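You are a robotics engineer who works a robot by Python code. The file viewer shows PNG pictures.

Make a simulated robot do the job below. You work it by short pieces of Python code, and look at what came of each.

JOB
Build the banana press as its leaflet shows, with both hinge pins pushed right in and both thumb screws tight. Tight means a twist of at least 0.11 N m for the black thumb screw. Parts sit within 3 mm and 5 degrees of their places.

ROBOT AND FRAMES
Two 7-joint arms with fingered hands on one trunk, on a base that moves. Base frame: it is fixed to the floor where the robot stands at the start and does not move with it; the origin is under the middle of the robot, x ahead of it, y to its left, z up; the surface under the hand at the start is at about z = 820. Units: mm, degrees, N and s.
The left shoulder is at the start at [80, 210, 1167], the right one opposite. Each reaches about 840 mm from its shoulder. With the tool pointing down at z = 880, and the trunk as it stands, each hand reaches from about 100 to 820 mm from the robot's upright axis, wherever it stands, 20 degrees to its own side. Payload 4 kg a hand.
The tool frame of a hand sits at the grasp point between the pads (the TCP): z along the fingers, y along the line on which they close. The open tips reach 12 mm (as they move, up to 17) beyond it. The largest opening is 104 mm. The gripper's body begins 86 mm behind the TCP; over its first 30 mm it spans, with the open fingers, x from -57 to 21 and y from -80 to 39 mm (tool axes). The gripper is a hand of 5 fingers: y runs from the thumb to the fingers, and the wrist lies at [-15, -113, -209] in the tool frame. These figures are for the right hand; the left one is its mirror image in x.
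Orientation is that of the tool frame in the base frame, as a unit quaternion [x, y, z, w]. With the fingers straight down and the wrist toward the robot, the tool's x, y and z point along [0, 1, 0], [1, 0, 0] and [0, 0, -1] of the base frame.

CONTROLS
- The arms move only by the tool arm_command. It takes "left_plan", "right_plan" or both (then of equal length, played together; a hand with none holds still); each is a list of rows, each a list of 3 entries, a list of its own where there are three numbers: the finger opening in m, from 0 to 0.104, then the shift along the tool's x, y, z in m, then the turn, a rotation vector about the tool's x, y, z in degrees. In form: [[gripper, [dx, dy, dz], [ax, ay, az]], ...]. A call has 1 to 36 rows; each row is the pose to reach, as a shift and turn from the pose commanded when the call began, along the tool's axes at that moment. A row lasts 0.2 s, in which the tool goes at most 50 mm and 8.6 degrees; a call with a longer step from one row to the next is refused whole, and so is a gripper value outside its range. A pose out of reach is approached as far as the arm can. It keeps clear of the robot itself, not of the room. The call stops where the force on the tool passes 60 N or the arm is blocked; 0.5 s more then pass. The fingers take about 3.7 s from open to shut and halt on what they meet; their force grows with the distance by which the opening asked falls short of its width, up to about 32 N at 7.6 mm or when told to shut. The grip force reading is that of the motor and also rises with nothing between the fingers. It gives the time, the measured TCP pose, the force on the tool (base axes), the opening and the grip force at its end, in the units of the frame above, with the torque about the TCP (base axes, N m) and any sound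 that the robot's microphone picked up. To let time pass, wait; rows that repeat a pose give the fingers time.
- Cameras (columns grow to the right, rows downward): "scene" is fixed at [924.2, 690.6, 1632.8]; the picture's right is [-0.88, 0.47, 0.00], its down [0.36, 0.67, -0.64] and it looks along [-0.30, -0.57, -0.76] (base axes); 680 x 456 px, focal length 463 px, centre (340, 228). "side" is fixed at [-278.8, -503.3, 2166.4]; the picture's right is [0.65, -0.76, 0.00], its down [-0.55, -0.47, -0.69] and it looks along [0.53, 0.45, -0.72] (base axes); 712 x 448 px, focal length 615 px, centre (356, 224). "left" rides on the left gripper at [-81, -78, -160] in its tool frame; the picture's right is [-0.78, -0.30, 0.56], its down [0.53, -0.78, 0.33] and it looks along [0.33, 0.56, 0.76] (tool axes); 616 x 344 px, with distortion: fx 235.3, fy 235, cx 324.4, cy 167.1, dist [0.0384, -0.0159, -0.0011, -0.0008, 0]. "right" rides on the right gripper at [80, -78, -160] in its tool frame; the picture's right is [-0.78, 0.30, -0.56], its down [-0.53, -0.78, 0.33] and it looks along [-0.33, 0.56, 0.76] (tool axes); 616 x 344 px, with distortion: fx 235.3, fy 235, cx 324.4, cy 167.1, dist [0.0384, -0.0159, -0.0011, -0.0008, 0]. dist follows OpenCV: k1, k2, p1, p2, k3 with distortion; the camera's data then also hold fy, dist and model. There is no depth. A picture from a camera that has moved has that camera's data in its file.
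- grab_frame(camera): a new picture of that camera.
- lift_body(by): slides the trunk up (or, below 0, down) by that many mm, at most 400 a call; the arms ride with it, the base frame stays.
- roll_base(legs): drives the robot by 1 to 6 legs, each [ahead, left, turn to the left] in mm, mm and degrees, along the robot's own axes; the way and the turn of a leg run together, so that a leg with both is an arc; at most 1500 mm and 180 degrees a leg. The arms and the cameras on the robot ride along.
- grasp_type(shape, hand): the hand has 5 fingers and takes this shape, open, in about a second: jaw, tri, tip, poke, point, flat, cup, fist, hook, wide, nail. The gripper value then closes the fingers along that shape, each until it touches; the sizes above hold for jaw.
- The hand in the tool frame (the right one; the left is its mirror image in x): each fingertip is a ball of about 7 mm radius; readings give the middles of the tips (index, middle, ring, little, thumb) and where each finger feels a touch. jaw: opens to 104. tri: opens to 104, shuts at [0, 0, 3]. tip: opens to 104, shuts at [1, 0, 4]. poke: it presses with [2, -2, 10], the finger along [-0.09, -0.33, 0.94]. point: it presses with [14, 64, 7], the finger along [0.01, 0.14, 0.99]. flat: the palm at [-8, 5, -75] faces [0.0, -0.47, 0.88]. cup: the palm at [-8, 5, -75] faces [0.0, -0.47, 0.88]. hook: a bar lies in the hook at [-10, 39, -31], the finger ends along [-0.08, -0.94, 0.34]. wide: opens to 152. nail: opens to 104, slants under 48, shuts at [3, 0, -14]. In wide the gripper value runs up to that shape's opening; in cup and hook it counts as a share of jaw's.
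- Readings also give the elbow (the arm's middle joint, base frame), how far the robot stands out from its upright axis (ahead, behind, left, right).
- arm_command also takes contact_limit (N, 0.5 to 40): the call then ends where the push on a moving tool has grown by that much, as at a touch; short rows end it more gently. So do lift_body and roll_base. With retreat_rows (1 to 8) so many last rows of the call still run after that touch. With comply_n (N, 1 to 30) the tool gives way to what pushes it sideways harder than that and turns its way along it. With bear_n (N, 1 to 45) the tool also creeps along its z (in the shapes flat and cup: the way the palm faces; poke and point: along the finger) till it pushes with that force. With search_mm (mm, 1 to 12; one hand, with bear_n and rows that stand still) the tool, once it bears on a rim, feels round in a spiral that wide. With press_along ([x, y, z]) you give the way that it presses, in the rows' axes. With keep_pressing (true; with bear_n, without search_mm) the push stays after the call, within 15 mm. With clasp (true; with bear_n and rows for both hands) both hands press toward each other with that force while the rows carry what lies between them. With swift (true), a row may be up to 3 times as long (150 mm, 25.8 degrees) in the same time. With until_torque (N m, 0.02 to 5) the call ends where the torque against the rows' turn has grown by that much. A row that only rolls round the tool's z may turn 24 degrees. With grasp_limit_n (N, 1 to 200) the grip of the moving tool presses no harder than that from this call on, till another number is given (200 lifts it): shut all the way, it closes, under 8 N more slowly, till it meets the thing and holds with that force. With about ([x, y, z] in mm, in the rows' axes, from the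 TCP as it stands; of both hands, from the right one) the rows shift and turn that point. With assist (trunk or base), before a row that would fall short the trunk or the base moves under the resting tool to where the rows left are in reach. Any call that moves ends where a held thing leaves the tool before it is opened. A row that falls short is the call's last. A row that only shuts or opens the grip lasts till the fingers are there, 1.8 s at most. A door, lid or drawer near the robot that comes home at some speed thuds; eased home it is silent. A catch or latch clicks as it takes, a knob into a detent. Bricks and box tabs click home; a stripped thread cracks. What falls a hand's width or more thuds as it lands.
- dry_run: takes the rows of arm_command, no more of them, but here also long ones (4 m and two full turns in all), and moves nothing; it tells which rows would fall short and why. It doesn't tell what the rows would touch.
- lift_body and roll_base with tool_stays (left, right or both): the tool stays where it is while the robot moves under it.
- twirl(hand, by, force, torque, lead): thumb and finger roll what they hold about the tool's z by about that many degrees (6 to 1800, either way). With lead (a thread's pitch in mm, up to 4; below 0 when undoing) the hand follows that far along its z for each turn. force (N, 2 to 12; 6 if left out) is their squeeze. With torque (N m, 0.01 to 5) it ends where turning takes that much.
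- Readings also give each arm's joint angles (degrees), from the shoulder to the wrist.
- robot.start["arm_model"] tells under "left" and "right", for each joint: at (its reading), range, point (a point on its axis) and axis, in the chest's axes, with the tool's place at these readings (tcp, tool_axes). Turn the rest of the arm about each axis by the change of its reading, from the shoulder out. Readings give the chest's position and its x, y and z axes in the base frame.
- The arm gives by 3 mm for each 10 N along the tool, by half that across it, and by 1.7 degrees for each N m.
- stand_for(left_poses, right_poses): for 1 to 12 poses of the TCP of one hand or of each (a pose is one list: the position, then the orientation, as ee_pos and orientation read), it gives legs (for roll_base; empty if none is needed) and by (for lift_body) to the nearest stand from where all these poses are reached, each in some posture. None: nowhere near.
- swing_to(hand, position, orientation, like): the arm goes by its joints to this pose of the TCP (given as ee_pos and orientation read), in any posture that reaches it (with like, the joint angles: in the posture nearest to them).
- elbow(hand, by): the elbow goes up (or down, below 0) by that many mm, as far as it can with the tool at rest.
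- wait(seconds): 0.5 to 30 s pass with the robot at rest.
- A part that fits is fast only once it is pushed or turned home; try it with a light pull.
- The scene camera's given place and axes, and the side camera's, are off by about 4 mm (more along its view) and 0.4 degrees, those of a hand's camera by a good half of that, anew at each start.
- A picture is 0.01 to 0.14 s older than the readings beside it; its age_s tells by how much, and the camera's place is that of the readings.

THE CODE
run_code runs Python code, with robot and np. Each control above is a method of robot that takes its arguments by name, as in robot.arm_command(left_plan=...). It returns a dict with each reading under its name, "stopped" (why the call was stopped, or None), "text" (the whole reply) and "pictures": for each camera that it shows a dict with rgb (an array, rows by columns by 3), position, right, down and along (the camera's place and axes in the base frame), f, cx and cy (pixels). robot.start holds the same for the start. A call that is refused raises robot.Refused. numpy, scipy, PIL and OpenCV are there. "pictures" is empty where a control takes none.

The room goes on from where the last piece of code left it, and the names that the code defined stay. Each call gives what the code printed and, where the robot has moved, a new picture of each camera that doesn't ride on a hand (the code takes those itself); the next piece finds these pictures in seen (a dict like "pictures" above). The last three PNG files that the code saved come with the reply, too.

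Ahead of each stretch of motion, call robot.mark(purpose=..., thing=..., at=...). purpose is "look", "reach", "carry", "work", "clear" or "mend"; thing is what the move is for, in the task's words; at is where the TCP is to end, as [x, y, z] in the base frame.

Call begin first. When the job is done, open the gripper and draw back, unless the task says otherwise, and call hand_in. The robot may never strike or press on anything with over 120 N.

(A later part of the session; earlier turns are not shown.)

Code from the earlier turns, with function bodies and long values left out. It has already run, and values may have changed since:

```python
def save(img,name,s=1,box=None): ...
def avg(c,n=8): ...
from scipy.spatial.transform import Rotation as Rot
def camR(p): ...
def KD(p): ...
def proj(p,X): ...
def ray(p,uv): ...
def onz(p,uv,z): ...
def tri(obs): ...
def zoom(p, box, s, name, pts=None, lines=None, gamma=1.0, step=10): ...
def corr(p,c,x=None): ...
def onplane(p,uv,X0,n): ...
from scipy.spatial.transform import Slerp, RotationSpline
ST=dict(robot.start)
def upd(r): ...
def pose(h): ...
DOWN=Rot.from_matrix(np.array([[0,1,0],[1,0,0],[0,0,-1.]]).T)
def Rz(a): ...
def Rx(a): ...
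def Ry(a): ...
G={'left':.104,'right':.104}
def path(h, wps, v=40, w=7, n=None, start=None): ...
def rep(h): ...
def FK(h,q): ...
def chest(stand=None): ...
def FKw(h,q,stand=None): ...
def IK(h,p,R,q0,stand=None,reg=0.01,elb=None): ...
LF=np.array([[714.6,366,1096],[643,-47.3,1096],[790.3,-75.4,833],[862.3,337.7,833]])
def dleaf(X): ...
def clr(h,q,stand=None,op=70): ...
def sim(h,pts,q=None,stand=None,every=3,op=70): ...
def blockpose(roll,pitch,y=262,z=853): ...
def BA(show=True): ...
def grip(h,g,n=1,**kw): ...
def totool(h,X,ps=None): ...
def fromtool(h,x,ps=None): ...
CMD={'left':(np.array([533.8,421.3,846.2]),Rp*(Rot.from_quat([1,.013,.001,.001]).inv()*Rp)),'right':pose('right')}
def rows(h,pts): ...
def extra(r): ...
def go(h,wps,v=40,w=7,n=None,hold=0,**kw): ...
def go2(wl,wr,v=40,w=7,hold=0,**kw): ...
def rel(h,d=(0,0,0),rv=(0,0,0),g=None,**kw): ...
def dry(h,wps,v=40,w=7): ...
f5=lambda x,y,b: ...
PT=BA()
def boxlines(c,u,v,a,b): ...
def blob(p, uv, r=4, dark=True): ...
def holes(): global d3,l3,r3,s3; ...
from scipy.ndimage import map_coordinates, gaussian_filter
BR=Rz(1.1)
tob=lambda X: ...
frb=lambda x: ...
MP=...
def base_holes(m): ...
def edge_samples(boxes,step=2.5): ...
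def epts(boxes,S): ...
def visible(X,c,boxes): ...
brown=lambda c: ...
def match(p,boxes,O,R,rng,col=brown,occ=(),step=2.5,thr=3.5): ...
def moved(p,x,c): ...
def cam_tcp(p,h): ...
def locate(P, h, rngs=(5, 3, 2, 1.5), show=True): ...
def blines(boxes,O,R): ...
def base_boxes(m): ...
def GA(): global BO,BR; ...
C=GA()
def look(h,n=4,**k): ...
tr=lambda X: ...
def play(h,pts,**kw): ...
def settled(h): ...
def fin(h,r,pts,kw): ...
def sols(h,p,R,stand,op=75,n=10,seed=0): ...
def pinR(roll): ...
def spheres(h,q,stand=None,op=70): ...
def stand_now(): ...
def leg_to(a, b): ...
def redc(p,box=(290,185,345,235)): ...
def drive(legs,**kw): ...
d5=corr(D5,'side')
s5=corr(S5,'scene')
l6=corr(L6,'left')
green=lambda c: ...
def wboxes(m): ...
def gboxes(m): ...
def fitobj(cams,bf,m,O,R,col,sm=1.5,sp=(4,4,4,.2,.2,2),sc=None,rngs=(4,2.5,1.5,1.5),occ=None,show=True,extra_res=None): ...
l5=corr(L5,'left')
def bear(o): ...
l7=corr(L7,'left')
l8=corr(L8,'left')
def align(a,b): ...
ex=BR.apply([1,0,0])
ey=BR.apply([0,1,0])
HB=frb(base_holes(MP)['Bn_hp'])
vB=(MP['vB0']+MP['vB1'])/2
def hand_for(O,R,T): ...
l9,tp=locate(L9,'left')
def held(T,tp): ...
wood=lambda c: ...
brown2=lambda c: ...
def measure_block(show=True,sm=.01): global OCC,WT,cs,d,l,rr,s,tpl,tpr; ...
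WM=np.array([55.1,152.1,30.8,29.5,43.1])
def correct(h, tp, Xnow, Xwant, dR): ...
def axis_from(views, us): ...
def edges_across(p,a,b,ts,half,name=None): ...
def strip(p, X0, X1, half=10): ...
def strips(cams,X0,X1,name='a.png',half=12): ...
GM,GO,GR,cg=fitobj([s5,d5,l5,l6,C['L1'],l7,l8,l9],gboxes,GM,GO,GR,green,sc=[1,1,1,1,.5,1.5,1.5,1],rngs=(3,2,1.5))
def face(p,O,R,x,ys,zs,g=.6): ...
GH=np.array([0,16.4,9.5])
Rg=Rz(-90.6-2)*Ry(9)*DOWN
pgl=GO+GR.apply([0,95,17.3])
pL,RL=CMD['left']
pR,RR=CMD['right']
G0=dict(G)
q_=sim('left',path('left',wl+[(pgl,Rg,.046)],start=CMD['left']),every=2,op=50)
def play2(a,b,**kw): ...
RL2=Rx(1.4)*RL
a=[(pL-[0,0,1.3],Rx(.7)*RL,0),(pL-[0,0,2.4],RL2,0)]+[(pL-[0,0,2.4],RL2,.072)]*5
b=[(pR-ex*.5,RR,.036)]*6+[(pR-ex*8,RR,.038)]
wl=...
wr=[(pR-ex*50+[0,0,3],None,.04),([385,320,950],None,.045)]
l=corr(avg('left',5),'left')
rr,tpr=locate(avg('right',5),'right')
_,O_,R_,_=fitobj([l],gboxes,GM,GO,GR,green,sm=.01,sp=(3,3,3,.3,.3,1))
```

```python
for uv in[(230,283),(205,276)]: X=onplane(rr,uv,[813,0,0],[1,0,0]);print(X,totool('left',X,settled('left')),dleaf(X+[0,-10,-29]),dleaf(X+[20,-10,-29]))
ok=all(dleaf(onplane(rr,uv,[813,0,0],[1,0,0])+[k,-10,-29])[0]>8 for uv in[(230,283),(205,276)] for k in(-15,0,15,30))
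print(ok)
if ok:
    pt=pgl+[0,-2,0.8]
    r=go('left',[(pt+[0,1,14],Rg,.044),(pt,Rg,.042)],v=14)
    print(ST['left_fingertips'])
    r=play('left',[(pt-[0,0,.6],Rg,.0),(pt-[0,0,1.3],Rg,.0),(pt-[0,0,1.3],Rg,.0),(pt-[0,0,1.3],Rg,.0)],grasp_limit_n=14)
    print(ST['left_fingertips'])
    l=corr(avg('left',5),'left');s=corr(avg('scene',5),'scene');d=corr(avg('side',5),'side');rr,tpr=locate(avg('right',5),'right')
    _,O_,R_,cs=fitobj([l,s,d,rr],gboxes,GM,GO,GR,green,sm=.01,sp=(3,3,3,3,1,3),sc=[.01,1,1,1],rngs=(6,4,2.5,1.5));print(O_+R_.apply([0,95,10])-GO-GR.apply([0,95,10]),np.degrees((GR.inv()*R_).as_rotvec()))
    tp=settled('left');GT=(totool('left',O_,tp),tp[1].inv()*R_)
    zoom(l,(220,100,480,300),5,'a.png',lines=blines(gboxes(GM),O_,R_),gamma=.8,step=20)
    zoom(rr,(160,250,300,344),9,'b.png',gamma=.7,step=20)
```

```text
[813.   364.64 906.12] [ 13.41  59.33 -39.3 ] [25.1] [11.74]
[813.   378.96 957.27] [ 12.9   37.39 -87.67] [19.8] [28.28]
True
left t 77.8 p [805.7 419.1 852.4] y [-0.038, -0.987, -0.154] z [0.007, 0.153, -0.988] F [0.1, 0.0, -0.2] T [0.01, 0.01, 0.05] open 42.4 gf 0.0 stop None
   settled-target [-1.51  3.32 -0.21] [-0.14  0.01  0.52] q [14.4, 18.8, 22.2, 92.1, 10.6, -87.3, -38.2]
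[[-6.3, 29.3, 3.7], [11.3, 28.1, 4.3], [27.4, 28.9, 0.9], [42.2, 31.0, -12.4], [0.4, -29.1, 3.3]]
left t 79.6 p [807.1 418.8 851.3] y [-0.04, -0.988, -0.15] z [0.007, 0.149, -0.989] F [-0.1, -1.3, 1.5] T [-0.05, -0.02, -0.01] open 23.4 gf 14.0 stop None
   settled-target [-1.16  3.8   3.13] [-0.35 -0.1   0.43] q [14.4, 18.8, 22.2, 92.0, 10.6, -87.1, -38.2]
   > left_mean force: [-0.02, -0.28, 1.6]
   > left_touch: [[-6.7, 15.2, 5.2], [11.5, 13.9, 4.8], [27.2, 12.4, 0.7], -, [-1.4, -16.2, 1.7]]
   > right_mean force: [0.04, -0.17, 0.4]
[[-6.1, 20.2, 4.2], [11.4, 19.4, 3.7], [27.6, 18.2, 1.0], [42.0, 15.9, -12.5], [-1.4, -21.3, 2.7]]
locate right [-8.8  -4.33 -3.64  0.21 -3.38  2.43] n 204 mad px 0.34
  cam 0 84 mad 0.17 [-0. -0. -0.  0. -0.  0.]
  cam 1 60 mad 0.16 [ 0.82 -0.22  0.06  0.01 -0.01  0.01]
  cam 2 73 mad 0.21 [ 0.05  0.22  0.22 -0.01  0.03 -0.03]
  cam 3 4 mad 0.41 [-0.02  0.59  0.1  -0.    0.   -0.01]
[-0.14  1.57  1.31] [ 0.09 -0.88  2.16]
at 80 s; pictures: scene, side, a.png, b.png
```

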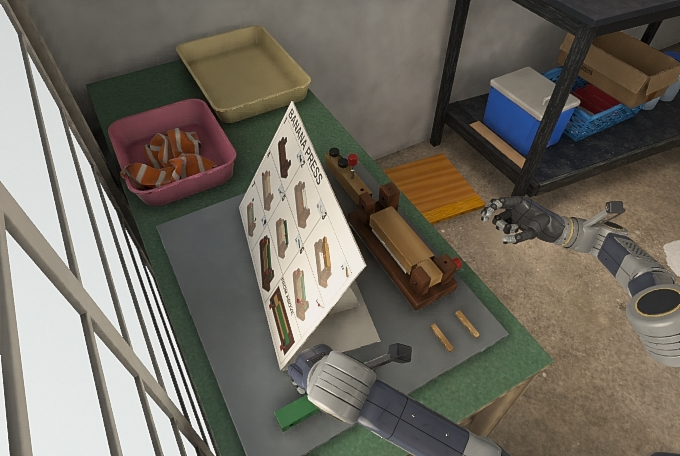

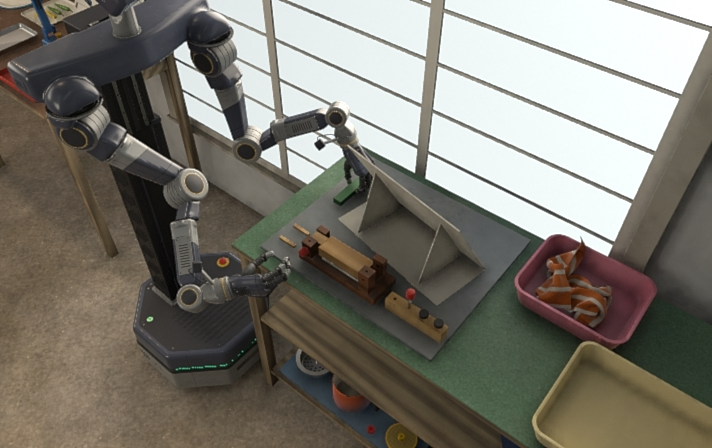

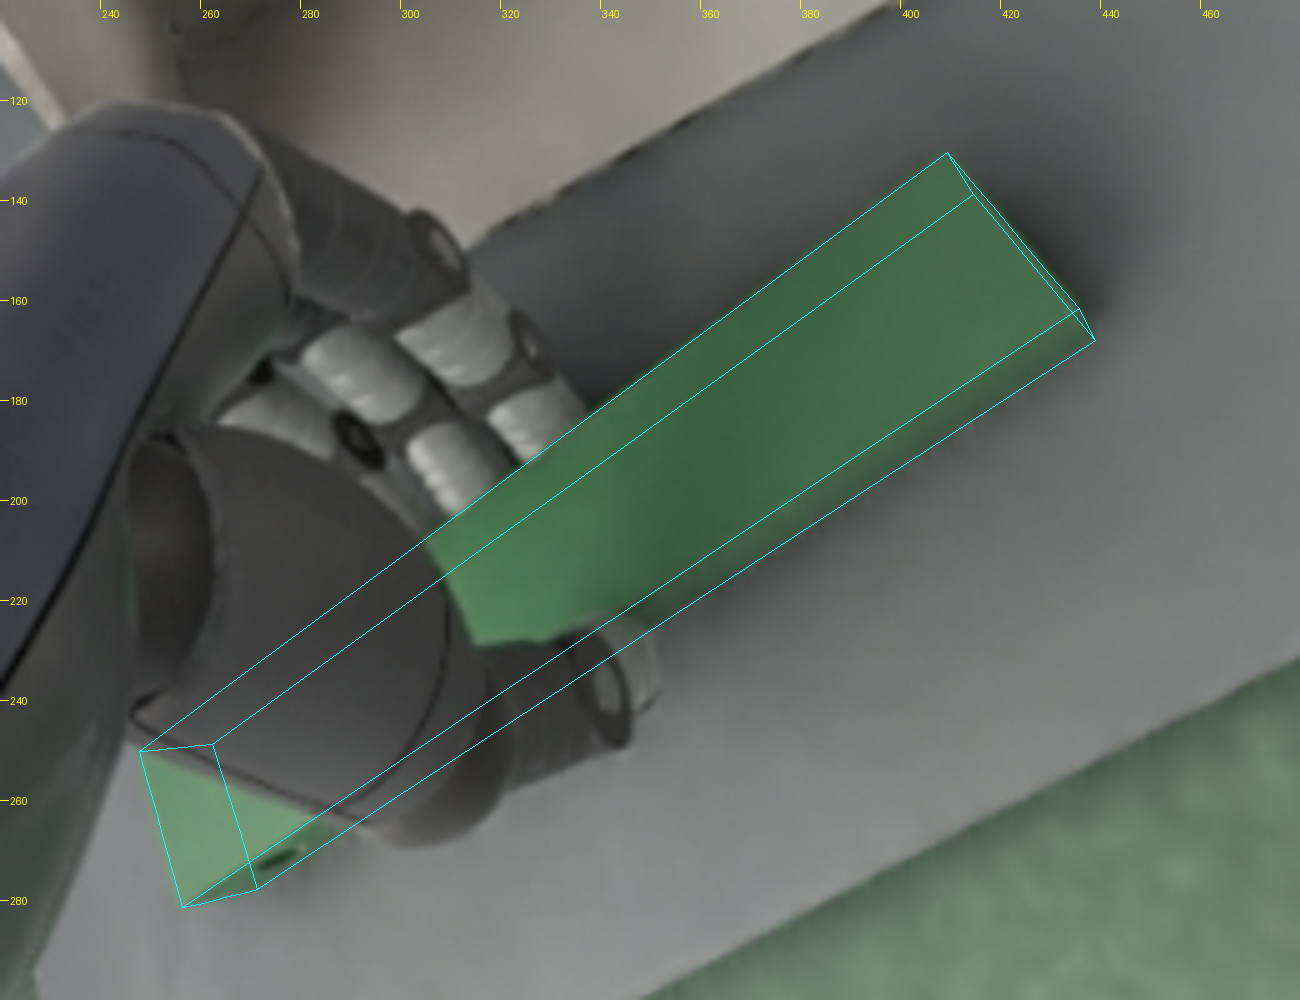

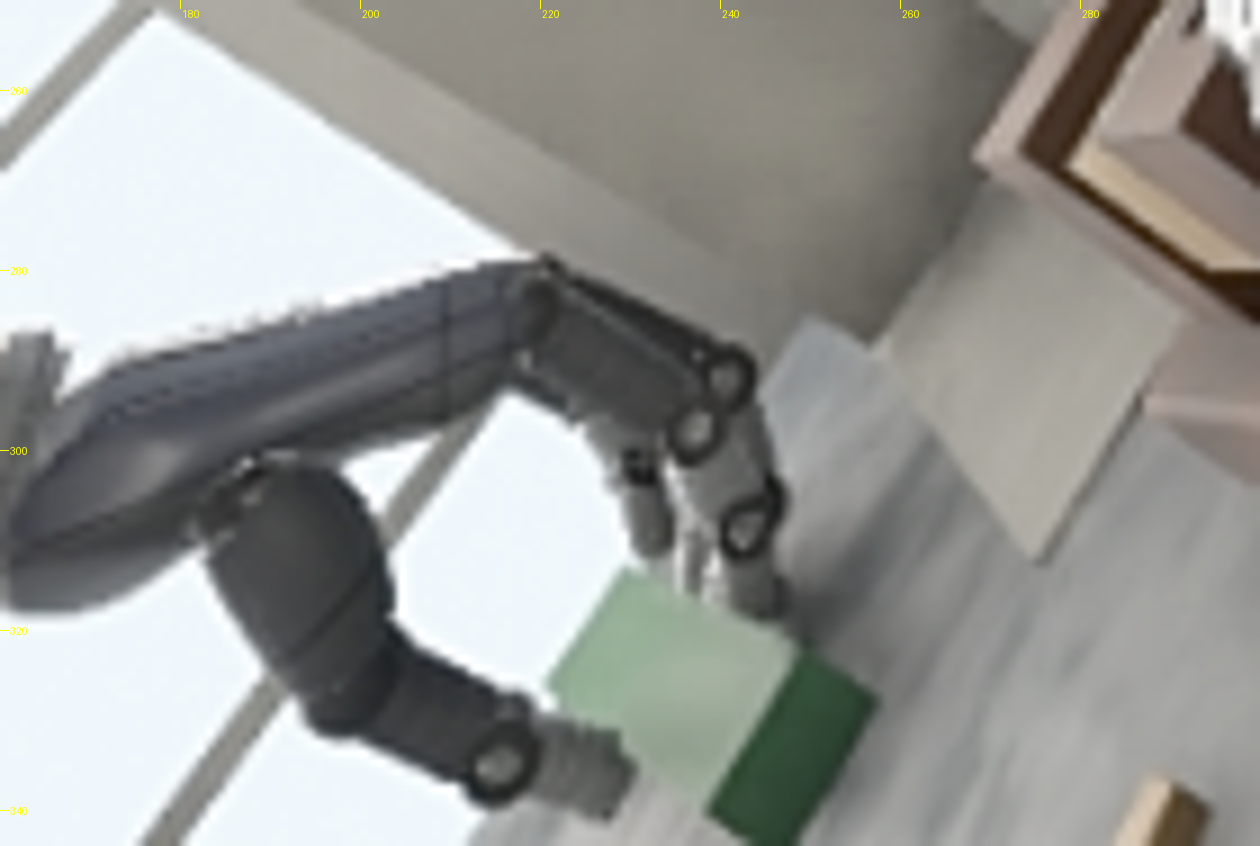

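```python
p=CMD['left'][0]
wl=[(p+[-3,14,25],None,None),([770,464,925],None,None),([737,472,965],None,None)]
dry('left',wl);sim('left',path('left',wl,start=CMD['left']),every=2,op=26)
robot.mark(purpose="carry",thing="green lever",at=[538,203,925])
r=go('left',wl,v=30)
print(ST['left_fingertips'])
l=corr(avg('left',5),'left');s=corr(avg('scene',5),'scene');d=corr(avg('side',5),'side');rr=corr(avg('right',5),'right');tp=settled('left')
O0,R0_=held(GT,tp)
_,O_,R_,cs=fitobj([l,s,d,rr],gboxes,GM,O0,R0_,green,sm=.01,sp=(3,3,3,3,2,3),sc=[.01,1,1,1],rngs=(6,4,2.5,1.5));print(O_-O0,np.degrees((R0_.inv()*R_).as_rotvec()))
GT=(totool('left',O_,tp),tp[1].inv()*R_)
zoom(l,(220,100,480,300),5,'a.png',lines=blines(gboxes(GM),O_,R_),gamma=.8,step=20)
# clearance along the drive
a=stand_now();legs=[leg_to(a,(190,872,-90)),leg_to((190,872,-90),(70,455,-58))];print(legs)
st=a.copy()
for lg in legs:
    for i in range(6):
        st[2]+=lg[2]/12;st[:2]+=Rz(st[2]).apply([lg[0]/6,lg[1]/6,0])[:2];st[2]+=lg[2]/12
        c=clr('left',ST['left_joint angles'],(*st,1249),26);k=min(c,key=c.get)
        print(np.round(st),int(np.hypot(st[0]-425,st[1]-555)-292),np.round(FKw('left',ST['left_joint angles'],(*st,1249))[0]),k,c[k],np.round(FKw('right',ST['right_joint angles'],(*st,1249))[0]))
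pl,Rl=hand_for(frb((0,vB-16.4,41.2)),BR,GT);print(pl)
for z in(1250,1290):
    stand=(70,455,-58,z);q0=np.array(ST['left_joint angles']);f=FKw('left',q0,stand)
    sim('left',path('left',[(pl+[-10,15,45],Rl,None),(pl,Rl,None)],start=(f[0],Rot.from_matrix(f[1]))),q0,stand,every=4,op=26)
    sols('right',np.array([528,-2,990.]),Rz(-25)*DOWN,stand,30,n=3)
```

```text
every row is in reach
left fingertips at the last pose, as now bent (base frame): [[729.0, 455.0, 959.0], [746.0, 455.0, 960.0], [763.0, 455.0, 963.0], [777.0, 454.0, 976.0], [736.0, 495.0, 967.0]]
0 [807. 423. 860.] q [ 15.  20.  22.  92.  10. -89. -39.] err 0.0 elb [650. 712. 961.] palm 17
2 [782. 457. 910.] q [  16.   17.   19.  106.   12. -100.  -34.] err 0.0 elb [649. 725. 957.] palm 46
4 [743. 472. 958.] q [  14.   19.   15.  116.   10. -110.  -27.] err 0.0 elb [649. 718. 959.] palm 57
5 [737. 472. 965.] q [  16.   19.   11.  117.   11. -111.  -24.] err 0.0 elb [655. 717. 960.] palm 57
left t 81.6 p [734.4 472.8 965.9] y [-0.036, -0.988, -0.152] z [0.005, 0.151, -0.988] F [-0.2, 0.2, -0.2] T [0.02, 0.03, -0.02] open 22.5 gf 13.6 stop None
   settled-target [-2.47  1.41  0.04] [-0.18 -0.11  0.41] q [9.0, 19.2, 18.5, 118.7, 8.5, -112.0, -25.7]
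   > left_touch: [[-6.6, 15.0, 5.1], [11.0, 13.8, 5.0], [27.1, 12.0, 1.0], -, [-0.2, -16.3, 3.5]]
[[-6.1, 20.2, 4.2], [11.4, 19.4, 3.7], [27.6, 18.2, 1.0], [42.0, 15.9, -12.5], [-1.4, -21.3, 2.7]]
  cam 0 85 mad 0.10 [-0.  0. -0. -0.  0. -0.]
  cam 1 72 mad 0.11 [ 0.87 -1.29  0.3   0.02  0.02 -0.05]
  cam 2 79 mad 0.16 [ 0.27 -0.67 -0.22  0.   -0.02  0.  ]
  cam 3 23 mad 0.07 [ 0.17 -1.18  0.27 -0.    0.    0.1 ]
[ 0.1  -0.03  0.85] [-0.27 -0.76 -0.19]
[[-1.0345439141196513, -237.0984953149604, -0.5], [372.5933978161892, -233.3127473921928, 32.0]]
[388. 872. -90.] 27 [695. 474. 969.] palm 63 [346. 322. 952.]
[348. 872. -90.] 33 [655. 474. 969.] palm 72 [305. 322. 952.]
[309. 872. -90.] 45 [615. 473. 969.] palm 92 [265. 322. 952.]
[269. 872. -90.] 61 [575. 473. 969.] palm 118 [225. 322. 952.]
[230. 872. -90.] 80 [535. 473. 969.] palm 149 [184. 322. 952.]
[190. 872. -90.] 102 [495. 472. 969.] palm 183 [144. 323. 952.]
[154. 808. -85.] 78 [495. 439. 969.] palm 172 [159. 257. 952.]
[124. 741. -79.] 61 [498. 405. 969.] palm 161 [181. 193. 952.]
[101. 672. -74.] 52 [504. 372. 969.] palm 149 [208. 131. 952.]
[ 84. 601. -69.] 52 [513. 339. 969.] palm 135 [241.  72. 952.]
[ 73. 528. -63.] 60 [525. 308. 969.] palm 118 [279.  16. 952.]
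[ 70. 455. -58.] 76 [540. 278. 969.] palm 100 [322. -35. 952.]
[537.44 204.23 924.87]
0 [540. 278. 970.] q [  10.   19.   18.  118.   10. -113.  -28.] err 0.0 elb [341. 434. 962.] palm 100
4 [535. 276. 970.] q [  45.   25.  -18.  111.   37. -115.  -41.] err 0.0 elb [397. 481. 970.] palm 105
8 [532. 271. 970.] q [  59.   36.  -40.  101.   59. -115.  -58.] err 0.0 elb [454. 514. 999.] cuff 92
12 [529. 264. 970.] q [  60.   46.  -51.   92.   73. -115.  -75.] err 0.0 elb [ 498.  521. 1034.] wrist 78
16 [528. 253. 970.] q [  57.   53.  -58.   86.   80. -115.  -87.] err 0.0 elb [ 525.  512. 1063.] wrist 71
20 [528. 240. 970.] q [  54.   58.  -61.   82.   84. -115.  -95.] err 0.0 elb [ 539.  497. 1082.] wrist 68
24 [527. 224. 970.] q [  50.   61.  -64.   78.   85. -114.  -98.] err 0.0 elb [ 547.  483. 1096.] wrist 67
28 [537. 204. 925.] q [  47.   59.  -66.   70.   82. -108. -105.] err 0.0 elb [ 543.  470. 1091.] wrist 24
     (1106, [-23, 65, -22, 42, 17, -68, 6], 'palm', 82, 144)
     (1123, [-18, 68, -40, 42, 30, -65, 12], 'palm', 82, 144)
     (1129, [-17, 69, -45, 42, 34, -64, 13], 'palm', 82, 144)
0 [ 540.  278. 1010.] q [  10.   19.   18.  118.   10. -113.  -28.] err 0.0 elb [ 341.  433. 1002.] palm 89
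4 [ 535.  276. 1009.] q [  45.   24.  -18.  111.   37. -115.  -42.] err 0.0 elb [ 396.  480. 1010.] palm 98
8 [ 532.  271. 1007.] q [  59.   35.  -39.  101.   59. -115.  -59.] err 0.0 elb [ 452.  513. 1037.] cuff 102
12 [ 529.  264. 1003.] q [  60.   45.  -51.   92.   71. -115.  -76.] err 0.0 elb [ 493.  520. 1070.] cuff 93
16 [528. 253. 997.] q [  57.   51.  -57.   86.   77. -115.  -89.] err 0.0 elb [ 517.  511. 1094.] cuff 86
20 [528. 240. 987.] q [  53.   54.  -60.   81.   79. -115.  -98.] err 0.0 elb [ 527.  496. 1106.] cuff 80
24 [527. 224. 974.] q [  50.   55.  -62.   76.   79. -113. -102.] err 0.0 elb [ 531.  482. 1112.] wrist 70
28 [537. 204. 925.] q [  46.   54.  -64.   66.   75. -106. -109.] err 0.0 elb [ 526.  467. 1107.] wrist 24
     (1133, [-23, 62, -24, 40, 18, -62, 6], 'palm', 82, 144)
     (1154, [-17, 66, -45, 40, 33, -59, 13], 'palm', 82, 144)
     (1166, [-15, 68, -53, 40, 39, -58, 16], 'palm', 82, 144)
at 82 s; pictures: scene, side, a.png
```

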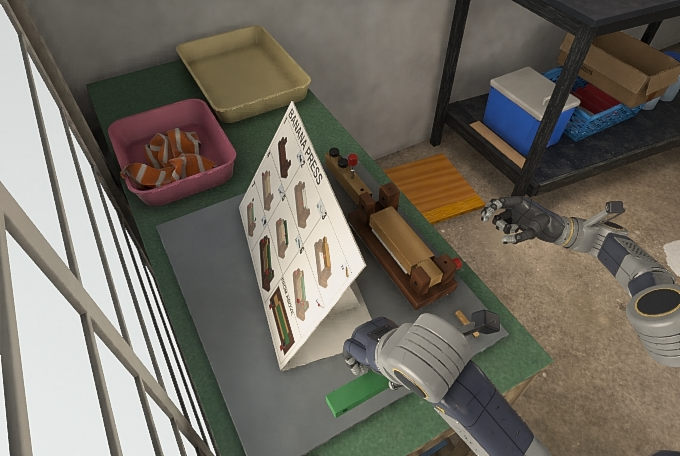

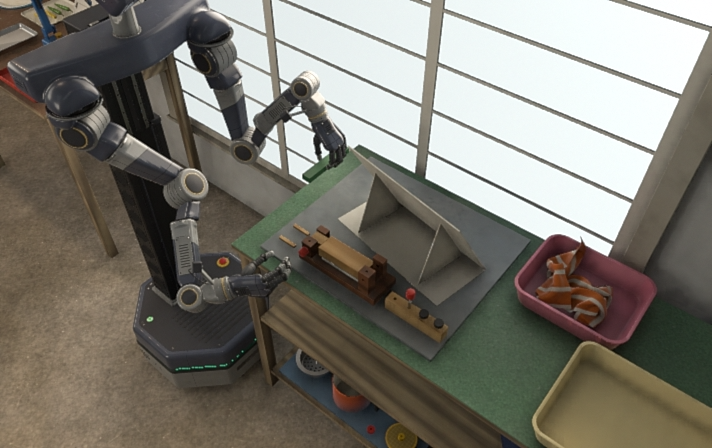

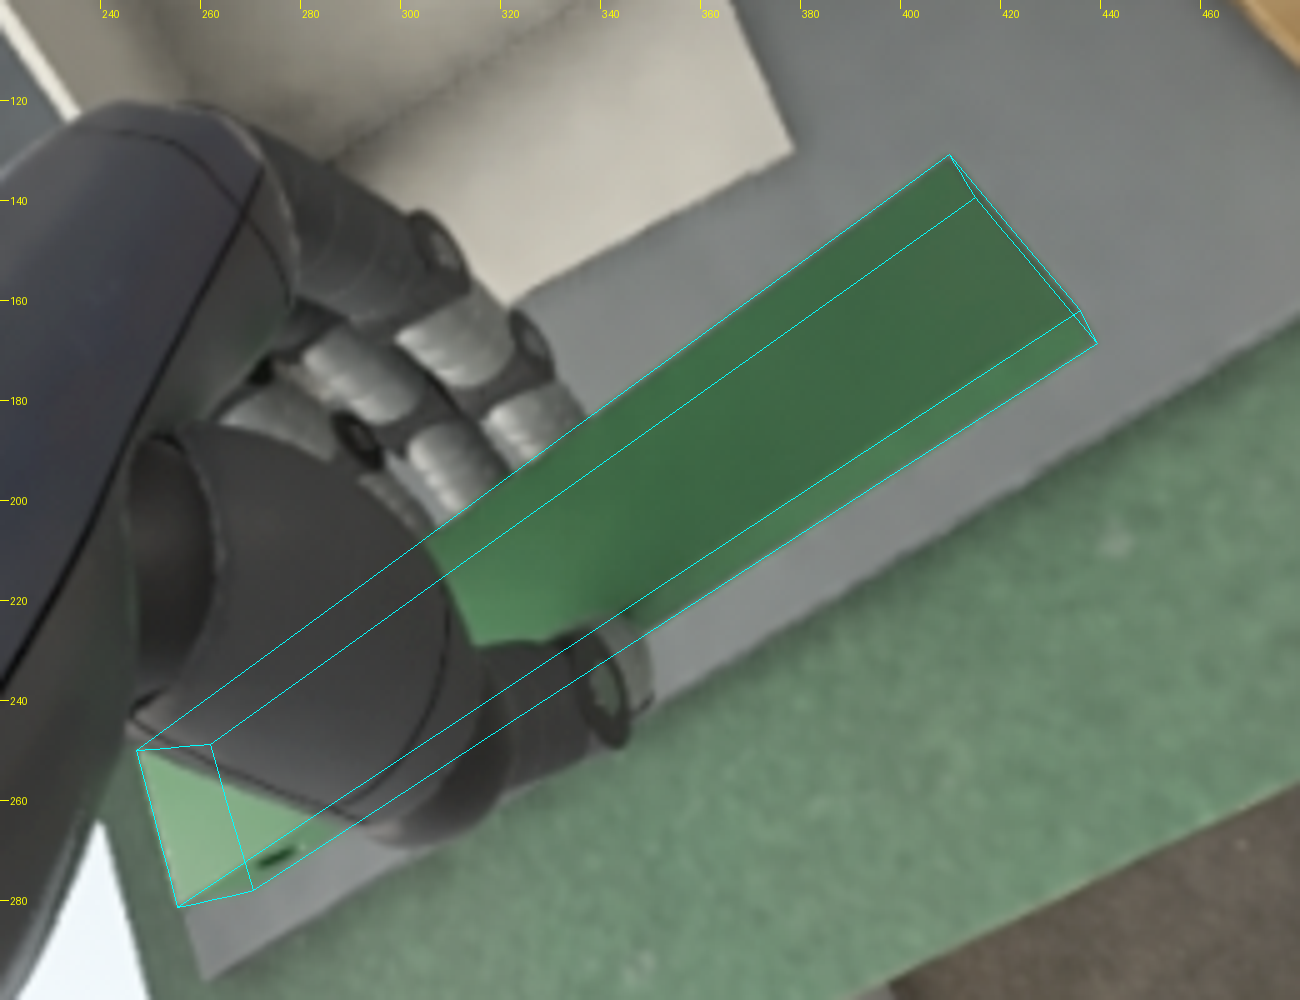

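```python
a=stand_now();legs=[leg_to(a,(200,872,-90)),leg_to((200,872,-90),(45,460,-55))]
off={h:CMD[h][0]-settled(h)[0] for h in CMD}
r=drive(legs)
for h in CMD: CMD[h]=(settled(h)[0]+Rz(35).apply(off[h]),CMD[h][1])
print(ST['left_joint angles'],ST['right_joint angles'],ST['left_fingertips'])
# the block at rest
s=corr(avg('scene',6),'scene');d=corr(avg('side',6),'side')
Ob=frb((0,75.2,10.1));Rb=BR*Rx(.85)
OCC=[((-28,-65.3,0),(28,65.3,8)),((-28.5,-78,7),(28.5,76,42)),((-15.5,75,9),(15.5,119,42)),((-68,93,14),(-45.7,116,38))]
l,tpl=locate(avg('left',5),'left',rngs=(3,2,1.5));rr,tpr=locate(avg('right',5),'right',rngs=(3,2,1.5))
_,Ob,Rb,cs=fitobj([l,rr,s,d],wboxes,WM,Ob,Rb,wood,sm=.01,sp=(1,1,1,1,.3,.3),sc=[.2,.2,.5,.5],rngs=(2.5,1.5),occ=base_boxes(MP))
print('block top at free end',tob(Ob+Rb.apply([0,-WM[1],WM[2]])),'at shoulder',tob(Ob+Rb.apply([0,0,WM[2]])))
zoom(l,(0,0,616,344),2.2,'a.png',gamma=.7,step=20);zoom(rr,(0,0,616,344),2.2,'b.png',gamma=.7,step=20)
pl,Rl=hand_for(frb((0,vB-16.4,41.2)),BR,GT)
wl=[([528,255,955],Slerp([0,1],Rot.concatenate([CMD['left'][1],Rl]))(.6),None),(pl+ey*42+[0,0,8],Rl,None)]
dry('left',wl+[(pl,Rl,None)]);sim('left',path('left',wl+[(pl,Rl,None)],start=CMD['left']),every=3,op=26)
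wr=[([440,-15,1000],Slerp([0,1],Rot.concatenate([CMD['right'][1],Rz(-25)*DOWN]))(.65),None),(PT['pin2']+[0,0,40],Rz(-25)*DOWN,.045)]
dry('right',wr);sim('right',path('right',wr,start=CMD['right']),every=3,op=45);
```

```text
[ 44.5 461.  -55.9] 86.1 None [47.5, 454.7, 1249.4]
   > left_touch: [[-6.0, 15.8, 4.5], [10.9, 14.2, 5.2], [26.9, 13.2, 0.9], -, [1.3, -16.1, 3.3]]
left [523.98 299.33 965.  ] [ 1.08 -4.39 -1.07] [-0.02 -0.12  0.27]
right [314.91 -22.07 950.  ] [ 1.56 -3.24 -2.57] [0.02 0.09 0.03]
[9.0, 19.4, 18.5, 118.4, 8.4, -112.0, -25.9] [-34.3, 43.4, 99.3, 57.8, 46.8, -96.2, -33.8] [[-5.8, 18.9, 4.2], [11.4, 19.4, 3.7], [27.4, 18.0, 0.7], [42.0, 15.9, -12.5], [-0.1, -20.7, 3.0]]
locate left [-1.04  1.3   0.65  0.    0.06 -0.03] n 455 mad px 0.18
locate right [-0.9  -1.37  0.77 -0.34 -0.19  0.02] n 338 mad px 0.16
  cam 0 108 mad 0.24 [-0.06 -0.02 -0.1   0.   -0.    0.  ]
  cam 1 33 mad 0.20 [ 0.03  0.    0.09  0.    0.   -0.  ]
  cam 2 118 mad 0.14 [ 0.07 -0.1   0.07 -0.03 -0.   -0.03]
  cam 3 87 mad 0.25 [-0.07  0.04 -0.04  0.01 -0.   -0.01]
block top at free end [  0.92 -76.43  39.64] at shoulder [ 0.39 75.67 40.53]
every row is in reach
left fingertips at the last pose, as now bent (base frame): [[517.0, 212.0, 920.0], [516.0, 195.0, 920.0], [516.0, 179.0, 924.0], [516.0, 164.0, 936.0], [556.0, 204.0, 926.0]]
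0 [528. 294. 964.] q [  10.   20.   18.  116.   10. -112.  -28.] err 0.0 elb [319. 442. 962.] palm 116
3 [528. 282. 963.] q [  20.   23.    9.  111.   20. -114.  -40.] err 0.0 elb [343. 446. 966.] palm 115
6 [528. 270. 961.] q [  36.   28.  -10.  103.   35. -115.  -49.] err 0.0 elb [379. 469. 975.] cuff 111
9 [528. 261. 958.] q [  44.   34.  -24.   96.   47. -115.  -59.] err 0.0 elb [413. 485. 990.] cuff 97
12 [528. 255. 955.] q [  48.   39.  -34.   89.   57. -115.  -70.] err 0.0 elb [ 441.  495. 1008.] wrist 78
15 [531. 252. 949.] q [  51.   48.  -47.   80.   69. -115.  -86.] err 0.0 elb [ 478.  504. 1039.] wrist 58
18 [535. 250. 940.] q [  50.   56.  -58.   73.   77. -115. -104.] err 0.0 elb [ 506.  500. 1073.] wrist 42
21 [537. 215. 927.] q [  44.   62.  -65.   64.   82. -109. -109.] err 0.0 elb [ 521.  474. 1100.] wrist 27
22 [537. 204. 925.] q [  42.   62.  -65.   62.   82. -108. -110.] err 0.0 elb [ 522.  465. 1103.] wrist 24
every row is in reach
right fingertips at the last pose, as now bent (base frame): [[557.0, -6.0, 974.0], [549.0, -22.0, 974.0], [510.0, -22.0, 1033.0], [504.0, -32.0, 1040.0], [500.0, 11.0, 975.0]]
0 [321. -25. 954.] q [-35.  44.  98.  59.  46. -95. -34.] err 0.0 elb [ 119.  216. 1036.] fing 321
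3 [354. -23. 979.] q [-39.  48.  87.  70.  34. -90. -32.] err 0.0 elb [ 135.  228. 1049.] fing 278
6 [395. -20. 995.] q [-42.  53.  75.  73.  18. -84. -31.] err 0.0 elb [ 150.  235. 1065.] fing 230
9 [ 440.  -15. 1000.] q [-44.  59.  63.  68.   0. -77. -29.] err 0.0 elb [ 165.  238. 1085.] fing 174
12 [492.  -8. 991.] q [-45.  65.  53.  53. -20. -68. -24.] err 0.0 elb [ 181.  236. 1113.] fing 124
15 [528.  -2. 979.] q [-43.  71.  45.  35. -34. -60. -14.] err 0.0 elb [ 191.  222. 1139.] palm 87
at 86 s; pictures: scene, side, a.png, b.png
```

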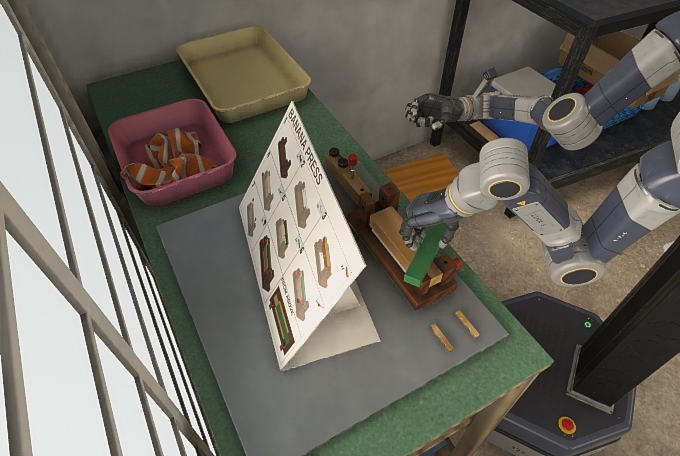

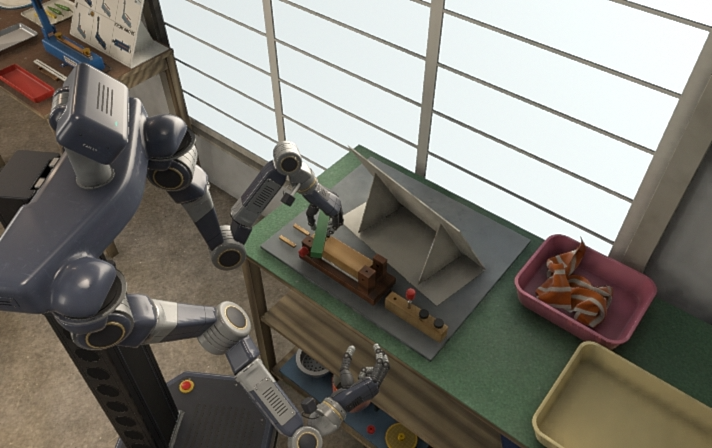

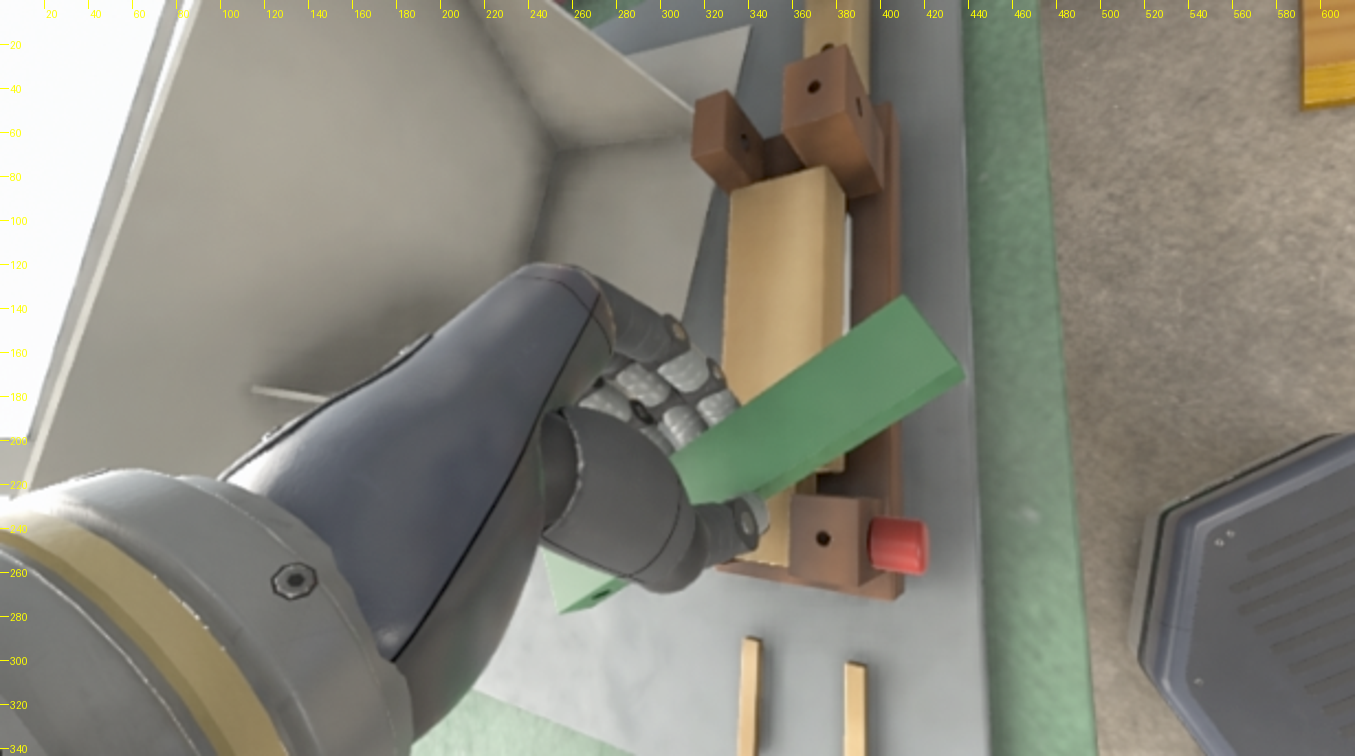

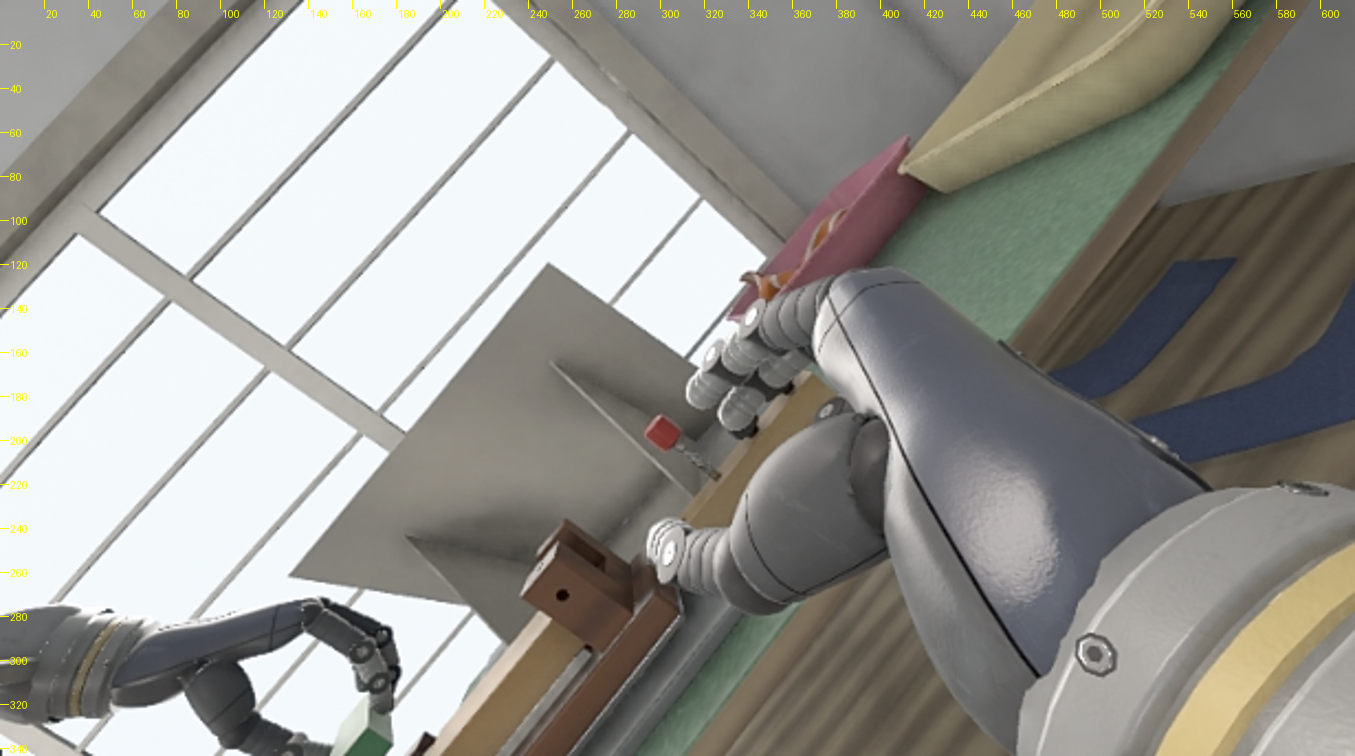

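```python
R10=rr;print('B hole',tob(onplane(rr,blob(rr,proj(rr,HB),5),HB,ex)))
_,O_,R_,cs=fitobj([l,s,d,rr],gboxes,GM,*held(GT,tpl),green,sm=.01,sp=(3,3,3,3,2,3),sc=[.1,.5,.5,.3],rngs=(4,2.5,1.5))
GT=(totool('left',O_,tpl),tpl[1].inv()*R_)
pl,Rl=hand_for(frb((0,vB-16.4,41.2)),BR,GT)
wl=[([528,262,958],Slerp([0,1],Rot.concatenate([CMD['left'][1],Rl]))(.6),None),(pl+ey*46+[0,0,17],Rl,None)]
robot.mark(purpose="carry",thing="green lever",at=pl.tolist())
r=go2(wl,wr,hold=1)
print(clr('left',ST['left_joint angles'],op=26))
OCC0=list(OCC)
def measure_lever():
    global GT,cs,tpl,tpr,l,rr,s,d,OCC
    O,R=held(GT,settled('left'));o=tob(O)
    OCC=OCC0+[(np.array(lo)+o-1,np.array(hi)+o+1) for lo,hi in gboxes(GM)]
    l,tpl=locate(avg('left',5),'left',rngs=(3,2,1.5));rr,tpr=locate(avg('right',5),'right',rngs=(3,2,1.5));s=corr(avg('scene',5),'scene');d=corr(avg('side',5),'side')
    m_,O_,R_,cs=fitobj([l,rr,s,d],gboxes,GM,*held(GT,tpl),green,sm=.01,sp=(2,2,2,1,1,1),sc=[.1,.1,.5,.5],rngs=(4,2.5,1.5),occ=base_boxes(MP))
    GT=(totool('left',O_,tpl),tpl[1].inv()*R_)
    print('hole centre in base',tob(O_+R_.apply(GH)),'free end bottom',tob(O_+R_.apply([0,GM[1],0])),'rot',np.degrees((BR.inv()*R_).as_rotvec()))
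    return O_,R_
O_,R_=measure_lever();ls=blines(gboxes(GM),O_,R_)
zoom(cs[0],(160,60,560,344),3.5,'a.png',lines=ls,gamma=.7,step=20)
zoom(cs[1],(0,100,400,344),3.5,'b.png',lines=ls,pts=[PT['pin2']],gamma=.7,step=20)
```

```text
B hole [-45.56 -95.19  50.01]
  cam 0 76 mad 0.16 [-0.02  0.01 -0.01  0.   -0.    0.  ]
  cam 1 80 mad 0.20 [ 0.12 -0.26  0.07 -0.    0.   -0.01]
  cam 2 81 mad 0.18 [ 0.11  0.19  0.18 -0.01  0.01 -0.01]
  cam 3 10 mad 0.17 [ 0.06 -0.08 -0.03  0.   -0.    0.01]
left t 90.5 p [534.6 251.3 944.1] y [-0.995, 0.015, -0.099] z [0.099, 0.008, -0.995] F [-0.1, -0.4, -1.5] T [0.0, -0.03, -0.01] open 23.2 gf 14.1 stop None
   settled-target [-0.48  0.28 -0.06] [ 0.04 -0.05  0.37] q [51.5, 59.5, -64.2, 72.9, 83.0, -113.4, -105.2]
right t 90.5 p [527.4  -1.3 976.8] y [0.906, -0.424, 0.0] z [-0.003, -0.007, -1.0] F [-0.2, 0.3, 0.4] T [-0.01, 0.01, 0.03] open 42.5 gf 0.1 stop None
   settled-target [-1.38  1.18 -2.  ] [-0.31  0.02  0.02] q [-42.0, 68.7, 38.5, 37.2, -28.6, -62.2, -12.6]
   > left_touch: [[-5.5, 15.2, 5.2], [10.2, 13.9, 3.7], [27.0, 12.3, 0.8], -, [1.1, -15.5, 1.9]]
{'upper': 193, 'elbow': 183, 'fore': 54, 'wrist': 44, 'cuff': 53, 'palm': 120, 'cam': 84, 'thumb': 138, 'fing': 198}
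locate left [ 0.52  1.1  -0.29 -0.26  0.94 -0.15] n 383 mad px 0.33
locate right [ 0.32 -0.9  -1.51  0.51  0.08 -0.1 ] n 405 mad px 0.32
  cam 0 84 mad 0.18 [-0.01 -0.03 -0.01  0.    0.   -0.  ]
  cam 1 19 mad 0.28 [ 0.    0.04  0.01 -0.   -0.    0.  ]
  cam 2 115 mad 0.17 [ 0.34 -0.35 -0.03  0.    0.01 -0.03]
  cam 3 28 mad 0.11 [-0.15  0.02 -0.08 -0.   -0.    0.01]
hole centre in base [  0.73 -48.22  67.06] free end bottom [ -1.02 116.42  58.12] rot [0.2  0.09 0.6 ]
at 90 s; pictures: scene, side, a.png, b.png
```

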